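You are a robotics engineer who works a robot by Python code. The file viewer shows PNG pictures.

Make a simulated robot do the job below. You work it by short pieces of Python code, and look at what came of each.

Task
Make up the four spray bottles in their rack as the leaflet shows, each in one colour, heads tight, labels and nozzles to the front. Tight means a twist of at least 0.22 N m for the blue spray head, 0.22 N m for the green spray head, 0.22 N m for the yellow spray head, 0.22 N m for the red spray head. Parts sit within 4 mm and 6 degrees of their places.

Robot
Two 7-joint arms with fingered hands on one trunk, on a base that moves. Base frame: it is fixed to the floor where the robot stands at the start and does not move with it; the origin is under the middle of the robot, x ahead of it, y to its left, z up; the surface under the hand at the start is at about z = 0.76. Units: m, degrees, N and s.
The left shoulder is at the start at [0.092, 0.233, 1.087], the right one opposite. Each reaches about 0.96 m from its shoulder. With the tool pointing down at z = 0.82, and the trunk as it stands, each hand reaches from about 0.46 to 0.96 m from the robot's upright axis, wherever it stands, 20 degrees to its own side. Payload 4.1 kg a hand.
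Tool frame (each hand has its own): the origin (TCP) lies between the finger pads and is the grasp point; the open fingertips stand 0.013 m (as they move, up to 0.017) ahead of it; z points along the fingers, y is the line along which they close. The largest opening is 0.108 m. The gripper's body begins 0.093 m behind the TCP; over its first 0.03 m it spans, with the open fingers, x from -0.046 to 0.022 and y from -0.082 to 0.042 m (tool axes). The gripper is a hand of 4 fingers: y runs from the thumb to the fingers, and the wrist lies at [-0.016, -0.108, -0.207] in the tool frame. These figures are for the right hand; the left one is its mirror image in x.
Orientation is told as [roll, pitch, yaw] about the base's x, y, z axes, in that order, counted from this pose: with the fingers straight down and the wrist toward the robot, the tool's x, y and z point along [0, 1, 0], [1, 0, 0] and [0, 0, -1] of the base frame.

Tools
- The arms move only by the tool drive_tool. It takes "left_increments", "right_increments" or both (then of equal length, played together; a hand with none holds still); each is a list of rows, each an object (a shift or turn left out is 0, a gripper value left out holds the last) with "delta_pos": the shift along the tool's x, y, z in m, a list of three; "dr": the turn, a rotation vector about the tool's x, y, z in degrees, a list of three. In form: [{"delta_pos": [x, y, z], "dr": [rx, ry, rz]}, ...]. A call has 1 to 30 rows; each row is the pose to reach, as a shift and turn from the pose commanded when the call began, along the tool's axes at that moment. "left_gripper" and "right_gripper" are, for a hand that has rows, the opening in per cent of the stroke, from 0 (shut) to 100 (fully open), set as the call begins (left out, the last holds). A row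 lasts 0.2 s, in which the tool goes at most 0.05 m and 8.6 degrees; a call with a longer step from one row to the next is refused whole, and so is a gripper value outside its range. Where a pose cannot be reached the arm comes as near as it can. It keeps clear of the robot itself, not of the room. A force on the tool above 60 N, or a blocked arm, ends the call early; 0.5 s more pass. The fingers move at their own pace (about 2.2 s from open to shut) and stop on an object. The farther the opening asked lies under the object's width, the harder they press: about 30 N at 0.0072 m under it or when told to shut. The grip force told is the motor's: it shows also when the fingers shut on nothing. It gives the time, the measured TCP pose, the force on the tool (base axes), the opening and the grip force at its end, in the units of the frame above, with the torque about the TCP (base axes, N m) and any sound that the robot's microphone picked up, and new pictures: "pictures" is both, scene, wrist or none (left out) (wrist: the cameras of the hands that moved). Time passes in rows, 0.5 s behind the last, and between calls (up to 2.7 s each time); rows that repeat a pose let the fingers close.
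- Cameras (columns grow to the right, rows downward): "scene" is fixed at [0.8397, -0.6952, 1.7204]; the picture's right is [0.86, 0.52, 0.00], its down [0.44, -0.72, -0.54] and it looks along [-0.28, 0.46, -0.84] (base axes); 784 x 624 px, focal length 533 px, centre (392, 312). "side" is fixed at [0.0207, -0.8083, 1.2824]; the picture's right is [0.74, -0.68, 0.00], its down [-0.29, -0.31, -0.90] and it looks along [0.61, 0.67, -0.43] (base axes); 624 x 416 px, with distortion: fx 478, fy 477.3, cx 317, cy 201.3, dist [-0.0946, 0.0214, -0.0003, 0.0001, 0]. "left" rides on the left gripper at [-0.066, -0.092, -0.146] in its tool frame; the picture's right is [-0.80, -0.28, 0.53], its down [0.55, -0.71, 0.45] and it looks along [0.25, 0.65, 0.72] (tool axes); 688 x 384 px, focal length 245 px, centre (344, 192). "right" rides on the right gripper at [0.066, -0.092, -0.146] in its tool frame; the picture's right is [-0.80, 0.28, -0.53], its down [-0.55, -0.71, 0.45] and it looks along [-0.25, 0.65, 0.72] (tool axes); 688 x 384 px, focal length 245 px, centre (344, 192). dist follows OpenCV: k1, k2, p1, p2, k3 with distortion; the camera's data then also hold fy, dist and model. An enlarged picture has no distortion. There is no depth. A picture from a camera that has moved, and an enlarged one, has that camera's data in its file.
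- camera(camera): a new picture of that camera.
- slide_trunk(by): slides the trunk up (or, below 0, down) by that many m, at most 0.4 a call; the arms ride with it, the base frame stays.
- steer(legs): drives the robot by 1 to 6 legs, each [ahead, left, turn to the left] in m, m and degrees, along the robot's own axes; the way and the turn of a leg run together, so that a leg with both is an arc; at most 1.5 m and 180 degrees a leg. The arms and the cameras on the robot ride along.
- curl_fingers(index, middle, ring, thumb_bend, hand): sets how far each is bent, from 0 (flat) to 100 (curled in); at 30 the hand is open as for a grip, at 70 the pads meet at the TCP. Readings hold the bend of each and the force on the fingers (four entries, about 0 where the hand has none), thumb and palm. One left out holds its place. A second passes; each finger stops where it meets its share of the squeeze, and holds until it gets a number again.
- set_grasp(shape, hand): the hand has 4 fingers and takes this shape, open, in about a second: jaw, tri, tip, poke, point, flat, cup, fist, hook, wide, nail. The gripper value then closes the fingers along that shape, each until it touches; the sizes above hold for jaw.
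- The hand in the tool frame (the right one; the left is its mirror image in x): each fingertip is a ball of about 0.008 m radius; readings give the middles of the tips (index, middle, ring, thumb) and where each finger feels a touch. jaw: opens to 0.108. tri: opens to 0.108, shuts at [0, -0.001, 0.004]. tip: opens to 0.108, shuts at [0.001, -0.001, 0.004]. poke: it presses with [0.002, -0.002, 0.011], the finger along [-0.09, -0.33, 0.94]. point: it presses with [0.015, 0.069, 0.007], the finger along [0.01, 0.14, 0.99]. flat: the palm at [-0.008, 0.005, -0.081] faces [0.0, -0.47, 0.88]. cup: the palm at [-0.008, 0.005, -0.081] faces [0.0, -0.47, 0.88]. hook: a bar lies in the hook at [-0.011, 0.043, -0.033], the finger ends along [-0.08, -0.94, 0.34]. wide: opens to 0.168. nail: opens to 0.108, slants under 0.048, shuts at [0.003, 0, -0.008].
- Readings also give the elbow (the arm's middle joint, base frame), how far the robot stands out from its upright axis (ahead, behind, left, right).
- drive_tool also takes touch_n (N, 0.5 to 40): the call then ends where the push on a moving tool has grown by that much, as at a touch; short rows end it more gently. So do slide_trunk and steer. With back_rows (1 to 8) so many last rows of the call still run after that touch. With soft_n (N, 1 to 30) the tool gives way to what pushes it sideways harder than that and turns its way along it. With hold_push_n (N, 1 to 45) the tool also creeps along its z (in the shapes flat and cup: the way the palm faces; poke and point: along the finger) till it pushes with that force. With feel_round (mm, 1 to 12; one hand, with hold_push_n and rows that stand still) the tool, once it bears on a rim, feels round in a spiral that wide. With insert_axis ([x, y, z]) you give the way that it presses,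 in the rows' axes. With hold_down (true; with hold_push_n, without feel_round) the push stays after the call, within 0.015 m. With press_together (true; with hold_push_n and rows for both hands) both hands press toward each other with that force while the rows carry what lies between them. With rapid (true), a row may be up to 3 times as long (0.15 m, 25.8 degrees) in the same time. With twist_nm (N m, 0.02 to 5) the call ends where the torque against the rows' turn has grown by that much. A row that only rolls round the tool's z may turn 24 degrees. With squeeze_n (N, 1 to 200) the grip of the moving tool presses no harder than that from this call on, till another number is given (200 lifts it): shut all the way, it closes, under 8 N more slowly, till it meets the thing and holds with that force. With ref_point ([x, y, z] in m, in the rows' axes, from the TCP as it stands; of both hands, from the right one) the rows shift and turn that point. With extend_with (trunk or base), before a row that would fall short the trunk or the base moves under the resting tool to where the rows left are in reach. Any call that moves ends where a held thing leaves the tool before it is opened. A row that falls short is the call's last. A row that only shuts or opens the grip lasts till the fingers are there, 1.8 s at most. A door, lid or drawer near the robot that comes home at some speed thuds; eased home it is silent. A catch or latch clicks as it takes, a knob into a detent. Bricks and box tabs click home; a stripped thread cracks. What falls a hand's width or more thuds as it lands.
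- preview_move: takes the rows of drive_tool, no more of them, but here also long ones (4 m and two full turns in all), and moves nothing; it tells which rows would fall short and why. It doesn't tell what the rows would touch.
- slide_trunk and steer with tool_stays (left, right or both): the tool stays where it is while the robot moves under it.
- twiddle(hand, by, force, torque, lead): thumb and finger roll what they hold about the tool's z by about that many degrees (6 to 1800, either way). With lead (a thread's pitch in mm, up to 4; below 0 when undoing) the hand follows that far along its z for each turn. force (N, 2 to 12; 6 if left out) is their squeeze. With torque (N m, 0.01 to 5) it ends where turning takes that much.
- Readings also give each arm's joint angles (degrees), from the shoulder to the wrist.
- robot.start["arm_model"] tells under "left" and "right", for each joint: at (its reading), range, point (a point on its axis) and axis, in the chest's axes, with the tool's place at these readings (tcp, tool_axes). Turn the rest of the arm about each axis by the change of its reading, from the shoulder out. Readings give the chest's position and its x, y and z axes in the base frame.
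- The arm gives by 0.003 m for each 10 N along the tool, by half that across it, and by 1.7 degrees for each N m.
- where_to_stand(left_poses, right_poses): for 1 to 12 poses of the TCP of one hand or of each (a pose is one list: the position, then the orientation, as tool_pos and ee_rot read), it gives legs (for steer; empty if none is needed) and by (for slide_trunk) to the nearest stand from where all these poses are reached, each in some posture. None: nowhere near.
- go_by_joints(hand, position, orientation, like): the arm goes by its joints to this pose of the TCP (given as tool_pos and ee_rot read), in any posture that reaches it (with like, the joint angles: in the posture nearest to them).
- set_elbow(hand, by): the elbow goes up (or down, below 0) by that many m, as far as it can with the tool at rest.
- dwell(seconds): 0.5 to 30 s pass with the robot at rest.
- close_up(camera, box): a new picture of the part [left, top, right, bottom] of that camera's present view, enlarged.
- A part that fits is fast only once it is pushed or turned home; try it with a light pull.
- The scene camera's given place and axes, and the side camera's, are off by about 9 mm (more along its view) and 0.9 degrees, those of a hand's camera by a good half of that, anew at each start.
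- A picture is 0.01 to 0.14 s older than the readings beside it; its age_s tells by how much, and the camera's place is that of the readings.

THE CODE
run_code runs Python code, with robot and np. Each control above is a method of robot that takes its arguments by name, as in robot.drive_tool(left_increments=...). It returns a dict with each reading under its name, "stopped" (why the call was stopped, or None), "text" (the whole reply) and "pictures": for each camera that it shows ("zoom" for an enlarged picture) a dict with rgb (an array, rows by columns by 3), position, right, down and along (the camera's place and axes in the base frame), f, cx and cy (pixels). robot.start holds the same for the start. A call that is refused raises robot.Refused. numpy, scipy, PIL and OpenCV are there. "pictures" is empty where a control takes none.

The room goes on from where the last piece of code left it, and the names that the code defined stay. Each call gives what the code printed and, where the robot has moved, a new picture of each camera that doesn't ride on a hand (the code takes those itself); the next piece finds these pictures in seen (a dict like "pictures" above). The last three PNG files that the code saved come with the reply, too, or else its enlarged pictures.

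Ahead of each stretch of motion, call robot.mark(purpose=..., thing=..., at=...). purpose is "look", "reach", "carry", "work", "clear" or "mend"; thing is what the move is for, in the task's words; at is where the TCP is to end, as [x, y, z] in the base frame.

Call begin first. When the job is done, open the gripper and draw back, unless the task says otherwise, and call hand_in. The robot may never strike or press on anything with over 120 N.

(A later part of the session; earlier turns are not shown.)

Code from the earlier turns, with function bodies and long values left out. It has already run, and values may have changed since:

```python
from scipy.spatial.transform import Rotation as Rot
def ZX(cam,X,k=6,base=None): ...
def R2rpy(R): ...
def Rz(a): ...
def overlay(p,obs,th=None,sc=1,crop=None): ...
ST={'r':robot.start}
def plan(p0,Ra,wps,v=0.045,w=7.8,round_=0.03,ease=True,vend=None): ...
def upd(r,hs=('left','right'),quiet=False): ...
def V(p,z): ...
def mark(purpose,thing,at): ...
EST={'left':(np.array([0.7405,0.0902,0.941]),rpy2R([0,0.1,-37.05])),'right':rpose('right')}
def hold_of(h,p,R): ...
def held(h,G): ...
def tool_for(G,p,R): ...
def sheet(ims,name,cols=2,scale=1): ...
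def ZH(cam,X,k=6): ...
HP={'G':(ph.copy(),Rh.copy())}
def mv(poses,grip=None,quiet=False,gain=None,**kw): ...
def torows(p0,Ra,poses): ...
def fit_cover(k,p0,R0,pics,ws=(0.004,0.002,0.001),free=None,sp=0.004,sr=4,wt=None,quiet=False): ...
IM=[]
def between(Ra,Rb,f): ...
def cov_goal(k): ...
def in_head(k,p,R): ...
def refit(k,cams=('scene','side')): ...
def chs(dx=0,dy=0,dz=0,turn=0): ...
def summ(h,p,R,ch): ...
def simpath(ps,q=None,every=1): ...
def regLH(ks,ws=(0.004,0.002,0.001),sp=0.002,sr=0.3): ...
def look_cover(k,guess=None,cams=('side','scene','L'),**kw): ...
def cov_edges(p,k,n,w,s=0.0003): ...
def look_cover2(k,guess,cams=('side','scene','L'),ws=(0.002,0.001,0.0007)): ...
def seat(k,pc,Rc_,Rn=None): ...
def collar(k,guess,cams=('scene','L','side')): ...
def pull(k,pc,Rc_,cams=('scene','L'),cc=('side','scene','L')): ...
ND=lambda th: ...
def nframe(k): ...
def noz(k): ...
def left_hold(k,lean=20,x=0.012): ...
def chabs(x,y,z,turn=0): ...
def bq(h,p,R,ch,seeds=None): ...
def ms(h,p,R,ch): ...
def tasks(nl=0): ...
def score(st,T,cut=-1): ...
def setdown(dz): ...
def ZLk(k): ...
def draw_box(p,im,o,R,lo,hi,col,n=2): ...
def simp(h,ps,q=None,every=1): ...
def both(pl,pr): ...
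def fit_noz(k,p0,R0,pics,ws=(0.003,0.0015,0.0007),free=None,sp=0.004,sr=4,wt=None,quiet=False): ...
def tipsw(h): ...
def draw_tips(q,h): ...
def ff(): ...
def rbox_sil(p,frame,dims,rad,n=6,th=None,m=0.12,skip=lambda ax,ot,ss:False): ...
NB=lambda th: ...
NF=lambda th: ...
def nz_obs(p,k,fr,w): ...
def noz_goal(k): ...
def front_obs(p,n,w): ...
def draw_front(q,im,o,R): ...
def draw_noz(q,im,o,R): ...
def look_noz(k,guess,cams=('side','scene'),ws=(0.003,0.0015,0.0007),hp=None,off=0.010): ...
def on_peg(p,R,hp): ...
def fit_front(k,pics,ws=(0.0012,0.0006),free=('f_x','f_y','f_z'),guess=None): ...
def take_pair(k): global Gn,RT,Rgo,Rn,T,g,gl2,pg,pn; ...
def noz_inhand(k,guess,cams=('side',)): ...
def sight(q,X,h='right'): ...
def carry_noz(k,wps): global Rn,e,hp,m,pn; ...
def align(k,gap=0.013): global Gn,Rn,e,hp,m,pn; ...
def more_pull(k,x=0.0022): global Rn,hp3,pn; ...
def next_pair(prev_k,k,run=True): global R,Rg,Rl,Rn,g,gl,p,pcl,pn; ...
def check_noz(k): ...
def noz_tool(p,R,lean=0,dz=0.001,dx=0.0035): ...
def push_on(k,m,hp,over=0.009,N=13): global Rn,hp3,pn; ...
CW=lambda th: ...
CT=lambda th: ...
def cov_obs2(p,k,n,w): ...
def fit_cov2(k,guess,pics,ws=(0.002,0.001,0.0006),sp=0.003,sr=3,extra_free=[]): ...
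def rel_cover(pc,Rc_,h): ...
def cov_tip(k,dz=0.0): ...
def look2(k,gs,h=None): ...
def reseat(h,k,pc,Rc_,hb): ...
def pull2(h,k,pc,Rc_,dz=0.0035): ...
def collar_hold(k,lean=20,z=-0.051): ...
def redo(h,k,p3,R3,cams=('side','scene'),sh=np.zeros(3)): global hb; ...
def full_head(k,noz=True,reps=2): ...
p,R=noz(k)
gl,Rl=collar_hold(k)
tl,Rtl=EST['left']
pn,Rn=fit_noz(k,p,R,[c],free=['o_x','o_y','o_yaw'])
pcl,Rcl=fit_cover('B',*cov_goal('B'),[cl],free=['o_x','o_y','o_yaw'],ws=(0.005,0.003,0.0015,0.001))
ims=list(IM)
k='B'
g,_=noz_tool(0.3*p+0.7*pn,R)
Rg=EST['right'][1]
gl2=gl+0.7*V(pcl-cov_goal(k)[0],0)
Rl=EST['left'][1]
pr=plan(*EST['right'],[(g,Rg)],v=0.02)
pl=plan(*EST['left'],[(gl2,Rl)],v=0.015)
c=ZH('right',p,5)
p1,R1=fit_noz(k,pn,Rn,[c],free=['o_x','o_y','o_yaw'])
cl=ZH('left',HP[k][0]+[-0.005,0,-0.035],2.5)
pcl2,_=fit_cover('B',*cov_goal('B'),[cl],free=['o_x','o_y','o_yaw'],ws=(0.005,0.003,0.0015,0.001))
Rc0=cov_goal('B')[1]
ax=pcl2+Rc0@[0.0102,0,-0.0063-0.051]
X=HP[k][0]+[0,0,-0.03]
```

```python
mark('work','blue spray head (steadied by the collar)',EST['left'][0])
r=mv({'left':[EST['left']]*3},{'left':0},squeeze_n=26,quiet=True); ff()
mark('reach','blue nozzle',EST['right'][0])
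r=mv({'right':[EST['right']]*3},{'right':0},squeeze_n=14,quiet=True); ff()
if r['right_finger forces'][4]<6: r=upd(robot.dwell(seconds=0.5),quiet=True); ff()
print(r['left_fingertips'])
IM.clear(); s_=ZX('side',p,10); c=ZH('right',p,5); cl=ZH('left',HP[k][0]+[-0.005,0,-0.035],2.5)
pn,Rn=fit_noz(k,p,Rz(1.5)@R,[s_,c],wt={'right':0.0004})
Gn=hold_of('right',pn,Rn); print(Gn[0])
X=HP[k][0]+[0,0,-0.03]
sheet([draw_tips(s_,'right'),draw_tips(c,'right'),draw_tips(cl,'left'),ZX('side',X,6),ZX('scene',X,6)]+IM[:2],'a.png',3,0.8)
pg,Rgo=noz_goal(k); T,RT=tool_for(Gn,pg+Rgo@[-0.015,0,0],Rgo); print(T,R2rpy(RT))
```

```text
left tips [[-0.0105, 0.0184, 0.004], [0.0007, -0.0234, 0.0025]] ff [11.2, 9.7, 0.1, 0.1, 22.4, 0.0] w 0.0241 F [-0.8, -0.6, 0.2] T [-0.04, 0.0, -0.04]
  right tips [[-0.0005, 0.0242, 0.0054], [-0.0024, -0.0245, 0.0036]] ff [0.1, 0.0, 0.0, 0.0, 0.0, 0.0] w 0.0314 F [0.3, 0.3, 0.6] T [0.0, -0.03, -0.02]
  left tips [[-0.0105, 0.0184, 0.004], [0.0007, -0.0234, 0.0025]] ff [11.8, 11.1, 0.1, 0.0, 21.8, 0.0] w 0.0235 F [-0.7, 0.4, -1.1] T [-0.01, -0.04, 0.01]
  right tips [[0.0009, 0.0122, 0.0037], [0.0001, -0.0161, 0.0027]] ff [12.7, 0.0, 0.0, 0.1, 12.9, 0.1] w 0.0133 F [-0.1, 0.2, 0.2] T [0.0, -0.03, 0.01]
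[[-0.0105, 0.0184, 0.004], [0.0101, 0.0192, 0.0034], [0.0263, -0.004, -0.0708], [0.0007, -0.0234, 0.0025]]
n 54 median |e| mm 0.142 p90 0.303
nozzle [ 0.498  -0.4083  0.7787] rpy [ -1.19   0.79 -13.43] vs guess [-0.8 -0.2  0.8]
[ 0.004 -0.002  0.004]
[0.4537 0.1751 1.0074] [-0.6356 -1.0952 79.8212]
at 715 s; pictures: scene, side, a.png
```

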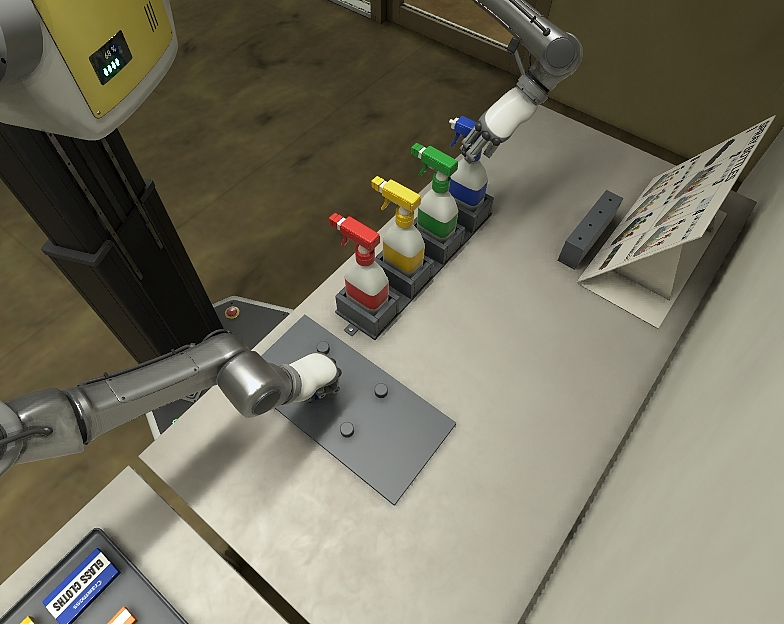

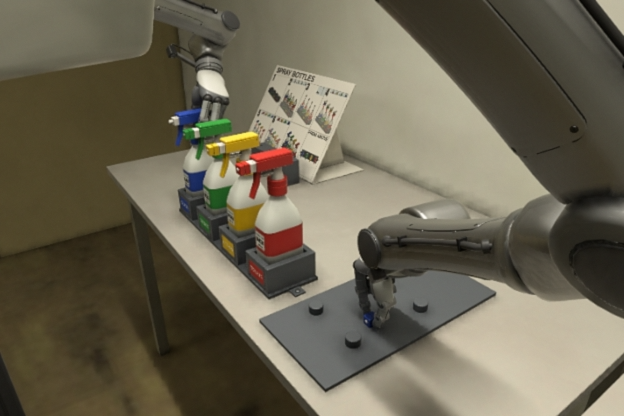

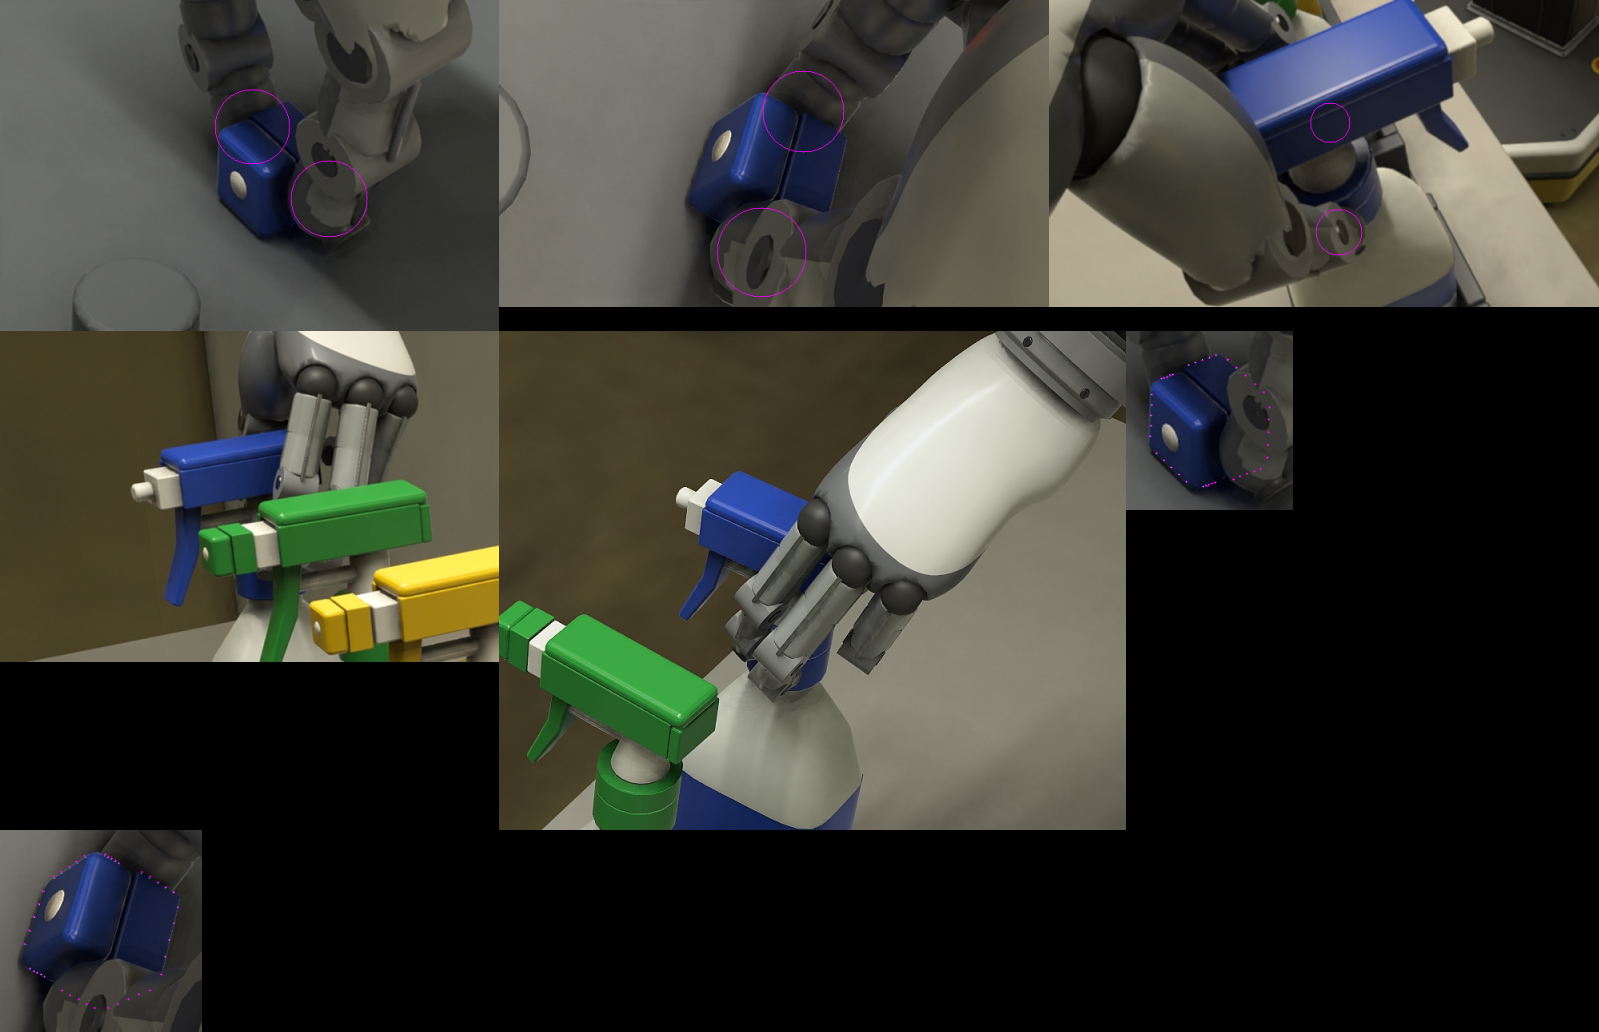

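```python
X=noz_goal(k)[0]+[0.012,0,0]; pics=[ZX(c,X,12) for c in('side','scene')]
hp=fit_front(k,pics,ws=(0.003,0.002,0.001,0.0006)); print(hp[0],(hp[0]-HP[k][0])*1000,Rot.from_matrix(hp[1]).as_euler('xyz',degrees=True))
ims=[]
for q in pics:
    im=overlay(q,ST['fo']); draw_front(q,im,*hp); ims.append(im)
sheet(ims,'b.png',2,1.0)
pg=hp[0]+hp[1]@[-0.0547-0.0094,0,-0.008]; Rgo=hp[1]
T,RT=tool_for(Gn,pg+Rgo@[-0.015,0,0],Rgo); print(T,R2rpy(RT))
t,Rt=EST['right']
wps=[(t+[0,0,0.04],Rt),(np.array([0.54,-0.37,0.99]),between(Rt,RT,0.3)),(np.array([0.46,-0.24,1.068]),between(Rt,RT,0.6)),(T+Rgo@[-0.008,-0.10,0.055],RT),(T+Rgo@[-0.012,-0.03,0.03],RT),(T+Rgo@[-0.006,0,0.003],RT),(T,RT)]
ps=plan(t,Rt,wps,round_=0.025); print(len(ps))
q=simp('right',ps,every=3); print(sight(q,pg))
print(robot.preview_move(right_increments=torows(t,Rt,ps+[(T+Rgo@[0.025,0,0],RT)]))['text'])
print([ (j['range']) for j in robot.start['arm_model']['right']['joints']] if 'joints' in robot.start['arm_model']['right'] else robot.start['arm_model']['right'])
```

```text
n 41 median |e| mm 0.103 p90 0.410
head front moved mm [-1.03 -3.4   0.48]
[0.5264 0.1599 1.0119] [-1.4805 -3.2251  0.479 ] [ 0.      0.     -7.8013]
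[0.4522 0.1718 1.0079] [-0.6356 -1.0952 79.8212]
20
r [ 0.502 -0.407  0.803] [ 10.  51. -62. 107.  33. -30.   1.] 0.0 [ 0.33 -0.78  1.16] 0.212
r [ 0.526 -0.384  0.928] [ 17.  59. -59. 124.  39. -42.   7.] 0.0 [ 0.37 -0.79  1.22] 0.201
r [ 0.507 -0.317  1.022] [ 26.  55. -58. 136.  39. -57.  18.] 0.0 [ 0.42 -0.76  1.22] 0.189
r [ 0.457 -0.207  1.067] [ 35.  38. -63. 138.  32. -74.  29.] 0.0 [ 0.46 -0.64  1.17] 0.166
r [ 0.444 -0.073  1.065] [ 44.  19. -68. 121.  30. -77.  32.] 0.0 [ 0.48 -0.51  1.16] 0.147
r [0.432 0.061 1.062] [ 52.   1. -69.  98.  30. -72.  32.] 0.0 [ 0.46 -0.38  1.18] 0.146
r [0.445 0.166 1.017] [ 59. -13. -70.  67.  34. -57.  26.] 0.0 [ 0.42 -0.29  1.21] 0.097
r [0.452 0.172 1.008] [ 59. -14. -70.  63.  35. -54.  24.] 0.0 [ 0.41 -0.28  1.22] 0.09
[np.float64(0.093), np.float64(0.051)]
every row is in reach
right fingertips at the last pose, as now bent (base frame): [[0.477, 0.181, 1.005], [0.483, 0.162, 1.067], [0.5, 0.156, 1.076], [0.473, 0.153, 1.005]]
{'at': [18.78, 131.87, -4.99, 123.67, 111.76, -49.14, 36.37], 'range': [[-66.0, 170.0], [-23.0, 147.0], [-147.0, 147.0], [2.0, 144.0], [-164.0, 164.0], [-115.0, 115.0], [-172.0, 172.0]], 'point': [[0.0663, -0.1644, 0.0007], [0.0733, -0.2376, 0.002], [0.0576, -0.3238, 0.0762], [0.0515, -0.5237, 0.2574], [0.1579, -0.4954, 0.2627], [0.3864, -0.4473, 0.2523], [0.4198, -0.4474, 0.2086]], 'axis': [[-0.001, -0.955, 0.2967], [-0.9457, -0.0955, -0.3108], [-0.1367, -0.7504, 0.6467], [-0.2116, 0.6599, 0.721], [0.8812, 0.4479, -0.1514], [0.4711, -0.8049, 0.3608], [0.6065, -0.0014, -0.7951]], 'slides': [False, False, False, False, False, False, False], 'tcp': [0.4959, -0.4315, 0.046], 'tool_axes': [[0.0005, 1.0, -0.0014], [1.0, -0.0005, 0.0059], [0.0059, -0.0014, -1.0]]}
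at 715 s; pictures: scene, side, b.png
```

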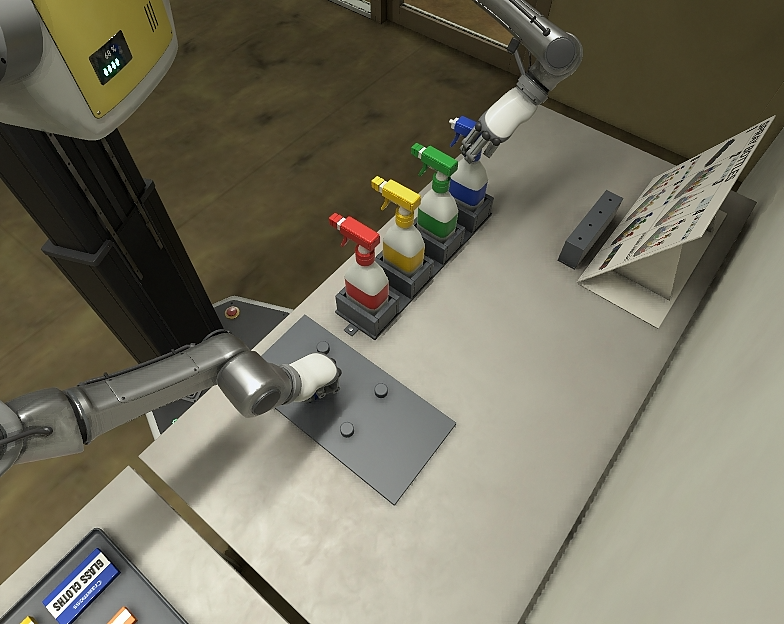

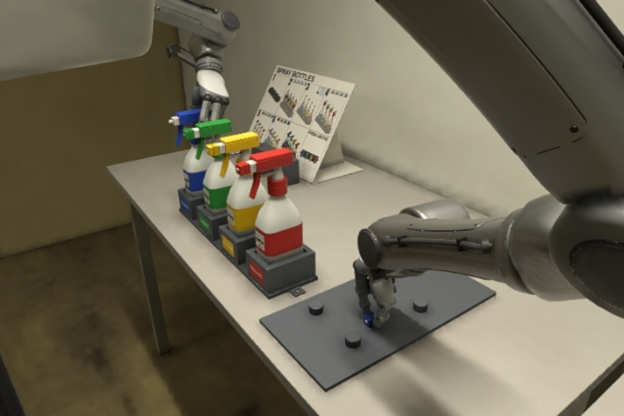

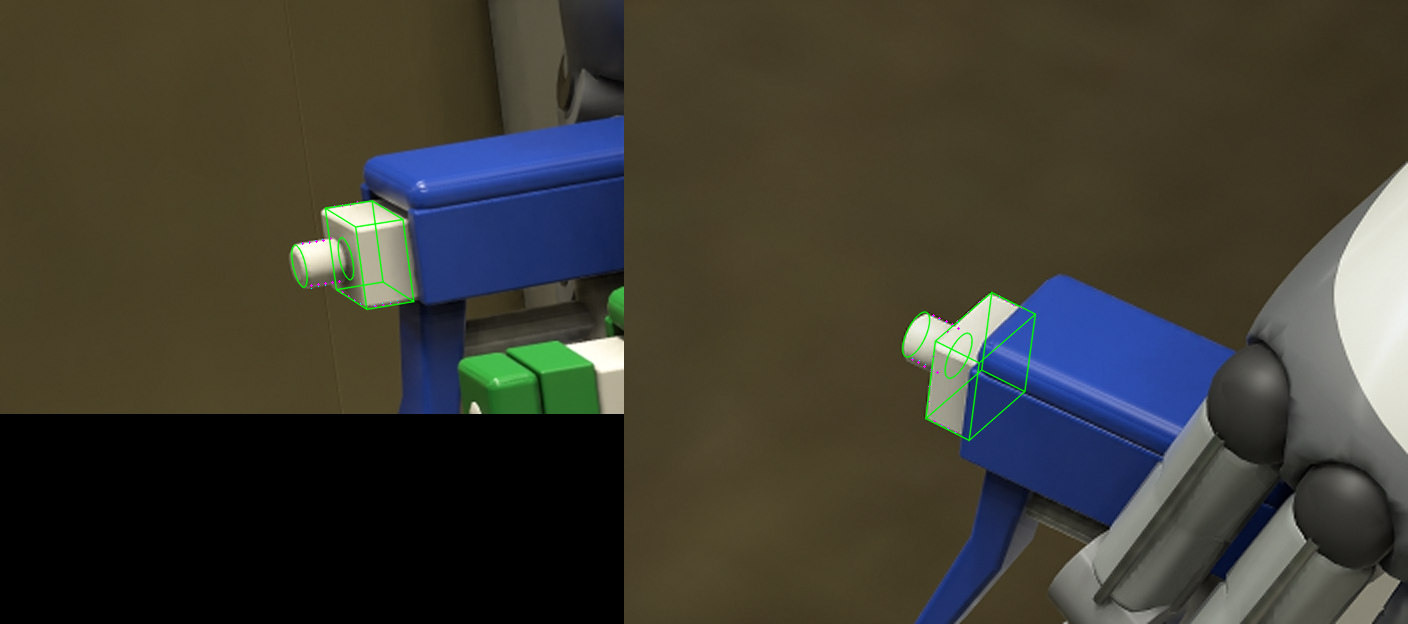

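```python
IM.clear()
cg=cov_goal('B'); g0=(cg[0]+[-0.001,-0.002,0],cg[1])
pc_=[ZX(c,HP[k][0]+[-0.02,0,-0.005],9) for c in('side','scene')]
pcB,RcB=fit_cov2('B',g0,pc_,ws=(0.003,0.0015,0.001,0.0006)); print(pcB,(pcB-cg[0])*1000,Rot.from_matrix(RcB).as_euler('xyz',degrees=True))
cl=ZH('left',HP[k][0]+[-0.015,0,-0.015],2.5); pcl3,Rcl3=fit_cover('B',*cov_goal('B'),[cl],free=['o_x','o_y','o_yaw'],ws=(0.005,0.003,0.0015,0.001))
sheet(IM,'c.png',3,1.0)
```

```text
n 53 median |e| mm 0.061 p90 0.272
[0.5167 0.1626 1.0177] [-1.0439 -1.8815  0.0087] [ 0.371  -0.1632 -5.3742]
n 23 median |e| mm 0.196 p90 0.471
cover [0.5165 0.1643 1.0177] rpy [ 0.    0.   -6.06] vs guess [-1.3 -0.2  0. ]
at 715 s; pictures: c.png
```

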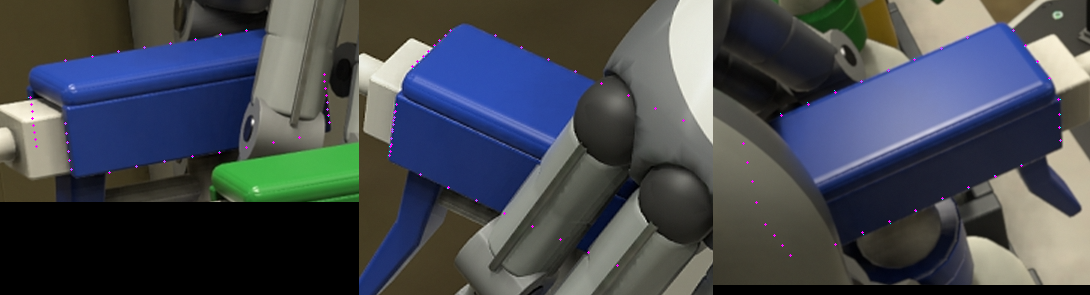

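```python
hR=Rz(-5.8)
hp=fit_front(k,pics,ws=(0.002,0.001,0.0006),guess=(hp[0]+[0,0.0018,0],hR)); hpB=hp; print(hp[0])
pg=hp[0]+hp[1]@[-0.0547-0.0094,0,-0.008]; Rgo=hp[1]
T,RT=tool_for(Gn,pg+Rgo@[-0.015,0,0],Rgo); print(T,R2rpy(RT))
t,Rt=EST['right']
wps=[(t+[0,0,0.04],Rt),(np.array([0.55,-0.37,0.99]),between(Rt,RT,0.3)),(np.array([0.475,-0.24,1.068]),between(Rt,RT,0.6)),(T+Rgo@[-0.008,-0.10,0.055],RT),(T+Rgo@[-0.012,-0.03,0.03],RT),(T+Rgo@[-0.006,0,0.003],RT),(T,RT)]
ps=plan(t,Rt,wps,round_=0.025)
tx=robot.preview_move(right_increments=torows(t,Rt,ps+[(T+Rgo@[0.025,0,0],RT)]))['text']; assert tx.startswith('every'),tx
mark('carry','blue nozzle',tool_for(Gn,pg,Rgo)[0])
r=mv({'right':ps}); ff(); print(r['right_elbow'])
pn,Rn=look_noz(k,held('right',Gn),hp=hp)
hp=fit_front(k,ST['pics'][:2],ws=(0.001,0.0006),guess=hp); m,e=on_peg(pn,Rn,hp)
ims=[]
for q in ST['pics'][:2]:
    im=overlay(q,ST['fo']); draw_front(q,im,*hp); draw_noz(q,im,pn,Rn); ims.append(im)
sheet(ims+ST['ims'][2:]+ST['pics'][:2],'b.png',3,0.9)
```

```text
n 43 median |e| mm 0.116 p90 0.407
head front moved mm [ 0.09 -0.09  0.04]
[0.5265 0.1616 1.0119]
[0.4519 0.1709 1.0079] [-0.6356 -1.0952 81.8225]
right pos [0.4525 0.172  1.0087] rot [-0.7, -1.1, 81.9] F [0.8, 0.5, -0.5] T [-0.02, -0.04, 0.0] w 0.0134 gf 13.8 ff [13.0, 0.0, 0.0, 0.0, 13.0, 0.1]
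t 719.9 stopped: None ["right joints allow a turn about the tool's z of: [30.0, -40.0]"]
  est [0.4519 0.1705 1.0082] [-0.64 -1.11 81.83] meas-tgt [-0.1 -0.9  0.5] fk-est [-3.8  2.1  2.6] q [71.2, -8.9, -85.6, 67.0, 45.6, -44.7, 37.1]
  left tips [[-0.0102, 0.0178, 0.0048], [0.0011, -0.0237, 0.0029]] ff [12.2, 11.6, 0.0, 0.0, 22.2, 0.0] w 0.0234 F [-0.3, -0.6, 0.1] T [-0.02, -0.03, -0.02]
  right tips [[0.0009, 0.0122, 0.0037], [0.0001, -0.0161, 0.0027]] ff [13.0, 0.0, 0.0, 0.0, 13.0, 0.1] w 0.0134 F [0.8, 0.5, -0.5] T [-0.02, -0.04, 0.0]
[0.4575, -0.2818, 1.2749]
n 67 median |e| mm 0.040 p90 0.206
R2 [-0.4 -0.4 -2.9] [ 0.01 -0.1  -0.  ]
mouth vs bar face mm [-15.22  -0.36  -0.6 ] rpy [-1.9   0.05  0.19]
n 35 median |e| mm 0.099 p90 0.340
head front moved mm [ 0.18  0.93 -0.28]
mouth vs bar face mm [-15.4   -1.29  -0.32] rpy [-1.9   0.05  0.19]
at 720 s; pictures: scene, side, b.png
```

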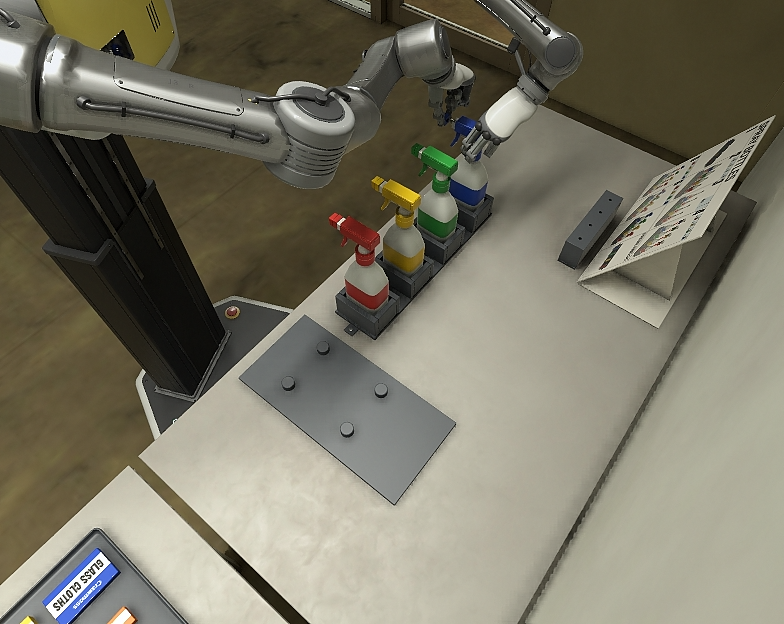

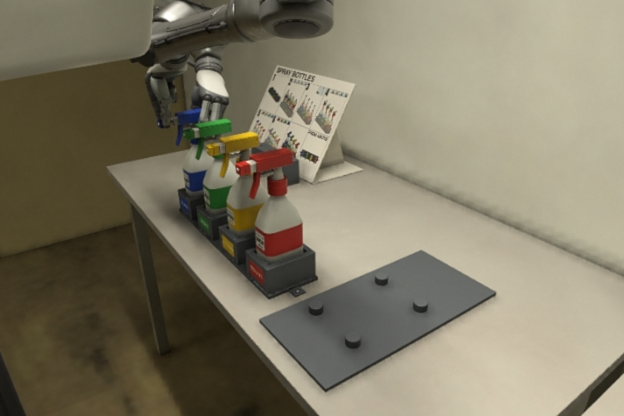

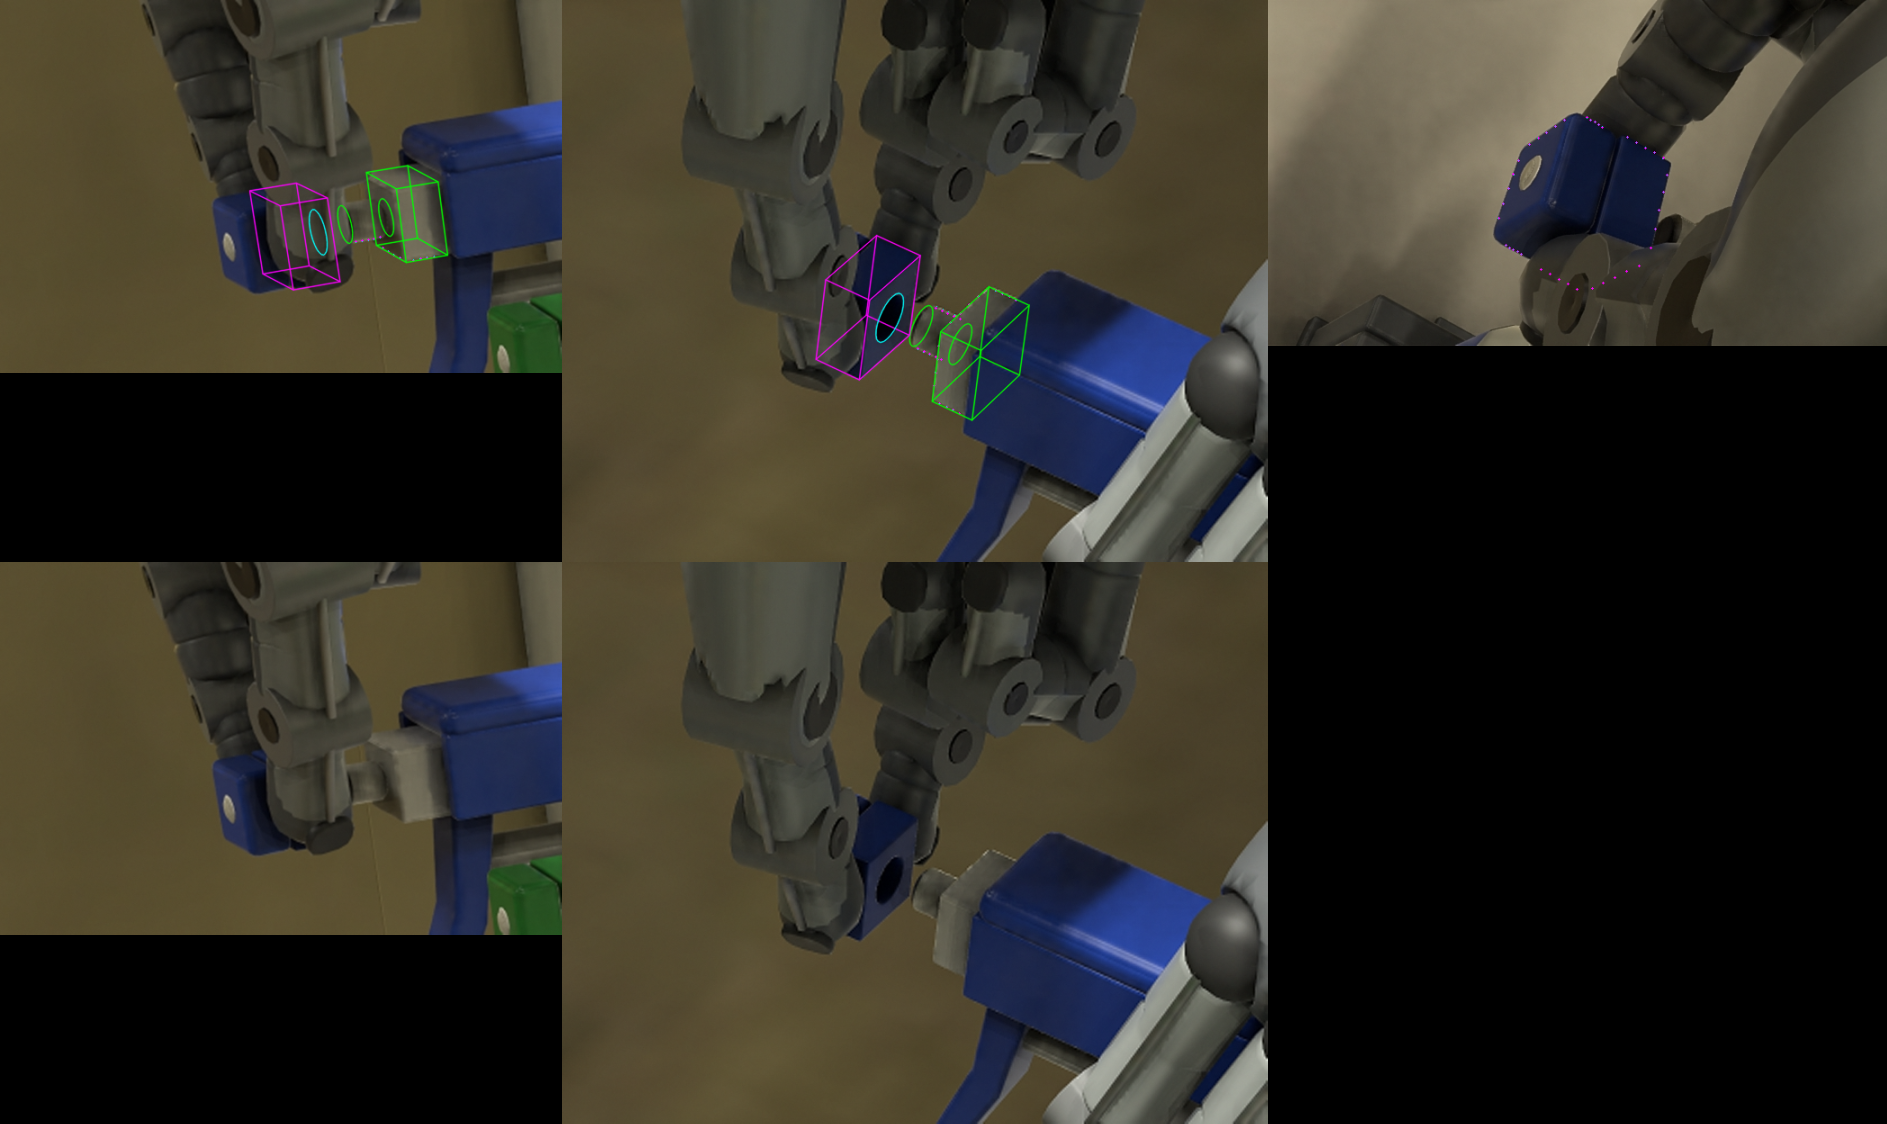

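```python
res=[]
for i in range(2):
    pn,Rn=look_noz(k,(pn,Rn),hp=hp,ws=(0.001,0.0006))
    hp=fit_front(k,ST['pics'][:2],ws=(0.001,0.0006),guess=hp); m,e=on_peg(pn,Rn,hp); res.append(np.r_[m,e])
cl=ZH('left',pg+Rgo@[0.005,0,0],6)
im=cl['rgb'].copy(); draw_front(cl,im,*hp); draw_noz(cl,im,pn,Rn)
IM.clear(); pc_=[ZX(c,HP[k][0]+[-0.02,0,-0.005],9) for c in('side','scene')]
pcB,RcB=fit_cov2('B',(pcB,RcB),pc_,ws=(0.0015,0.001,0.0006)); print(pcB,(pcB-cg[0])*1000,Rot.from_matrix(RcB).as_euler('xyz',degrees=True))
cl2=ZH('left',HP[k][0]+[-0.015,0,-0.015],2.5); pcl3,Rcl3=fit_cover('B',*cov_goal('B'),[cl2],free=['o_x','o_y','o_yaw'],ws=(0.005,0.003,0.0015,0.001))
sheet([cl,im]+IM,'c.png',2,1.2)
```

```text
n 69 median |e| mm 0.043 p90 0.196
R2 [-0.4 -0.4 -2.8] [ 0.01 -0.11  0.02]
mouth vs bar face mm [-15.39  -1.24  -0.36] rpy [-1.95  0.18  0.31]
n 34 median |e| mm 0.108 p90 0.327
head front moved mm [-0.05  0.11  0.06]
mouth vs bar face mm [-15.34  -1.35  -0.42] rpy [-1.95  0.18  0.31]
n 69 median |e| mm 0.043 p90 0.195
R2 [-0.4 -0.4 -2.8] [ 0.01 -0.11  0.02]
mouth vs bar face mm [-15.34  -1.35  -0.41] rpy [-2.    0.21  0.31]
n 34 median |e| mm 0.125 p90 0.315
head front moved mm [-0.01  0.03 -0.05]
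mouth vs bar face mm [-15.33  -1.38  -0.36] rpy [-2.    0.21  0.31]
n 52 median |e| mm 0.091 p90 0.250
[0.5168 0.1642 1.0175] [-0.9354 -0.3131 -0.1359] [-0.6911 -0.8495 -5.5356]
n 22 median |e| mm 0.216 p90 0.445
cover [0.5167 0.1646 1.0177] rpy [ 0.    0.   -6.02] vs guess [-1.1  0.2  0. ]
at 720 s; pictures: c.png
```

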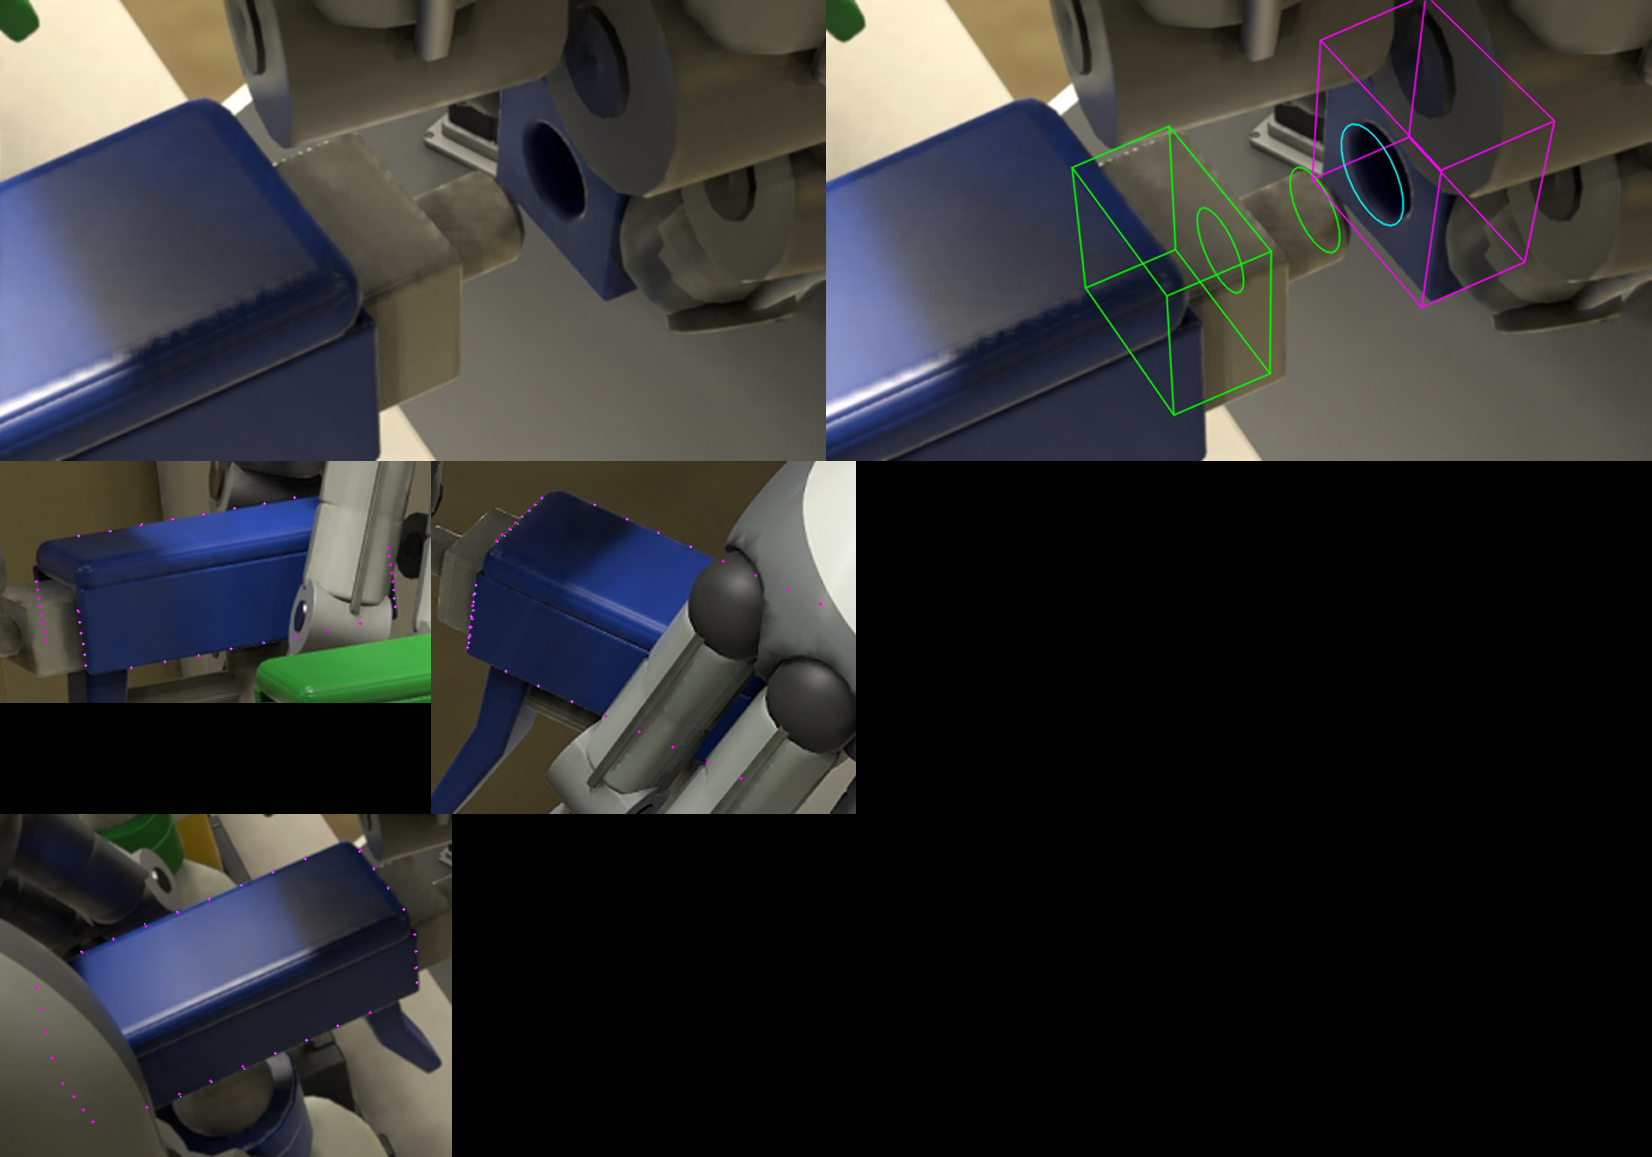

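```python
align('B',gap=0.0115)
cl=ZH('left',pg+Rgo@[0.005,0,0],6)
im=cl['rgb'].copy(); draw_front(cl,im,*hp); draw_noz(cl,im,pn,Rn)
sheet([cl,im],'d.png',2,1.2)
```

```text
right pos [0.4551 0.1727 1.0091] rot [-0.8, -3.0, 81.9] F [0.8, -0.3, -0.3] T [-0.02, 0.0, 0.03] w 0.0128 gf 13.7 ff [12.4, 0.0, 0.0, 0.0, 12.5, 0.1]
t 720.8 stopped: None ["right joints allow a turn about the tool's z of: [40.0, -20.0]"]
  est [0.4558 0.1714 1.0086] [-0.75 -3.12 81.52] meas-tgt [-2.2 -0.2  0.3] fk-est [-4.7  2.4  2.8] q [72.5, -7.8, -88.4, 67.8, 44.5, -41.4, 40.8]
  left tips [[-0.0102, 0.0178, 0.0048], [0.0011, -0.0237, 0.0029]] ff [12.8, 13.8, 0.1, 0.1, 22.1, 0.1] w 0.0235 F [1.8, -0.2, 0.8] T [-0.05, -0.03, 0.01]
  right tips [[0.0009, 0.0122, 0.0037], [0.0001, -0.0161, 0.0027]] ff [12.4, 0.0, 0.0, 0.0, 12.5, 0.1] w 0.0128 F [0.8, -0.3, -0.3] T [-0.02, 0.0, 0.03]
n 67 median |e| mm 0.045 p90 0.261
R2 [-0.4 -1.  -3.5] [ 0.05 -0.11 -0.09]
mouth vs bar face mm [-11.97   0.09   0.74] rpy [ 0.39 -0.08  0.4 ]
n 28 median |e| mm 0.082 p90 0.189
head front moved mm [-0.38  1.66  0.07]
mouth vs bar face mm [-11.59  -1.58   0.66] rpy [ 0.39 -0.08  0.4 ]
at 721 s; pictures: scene, side, a.png, d.png
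```

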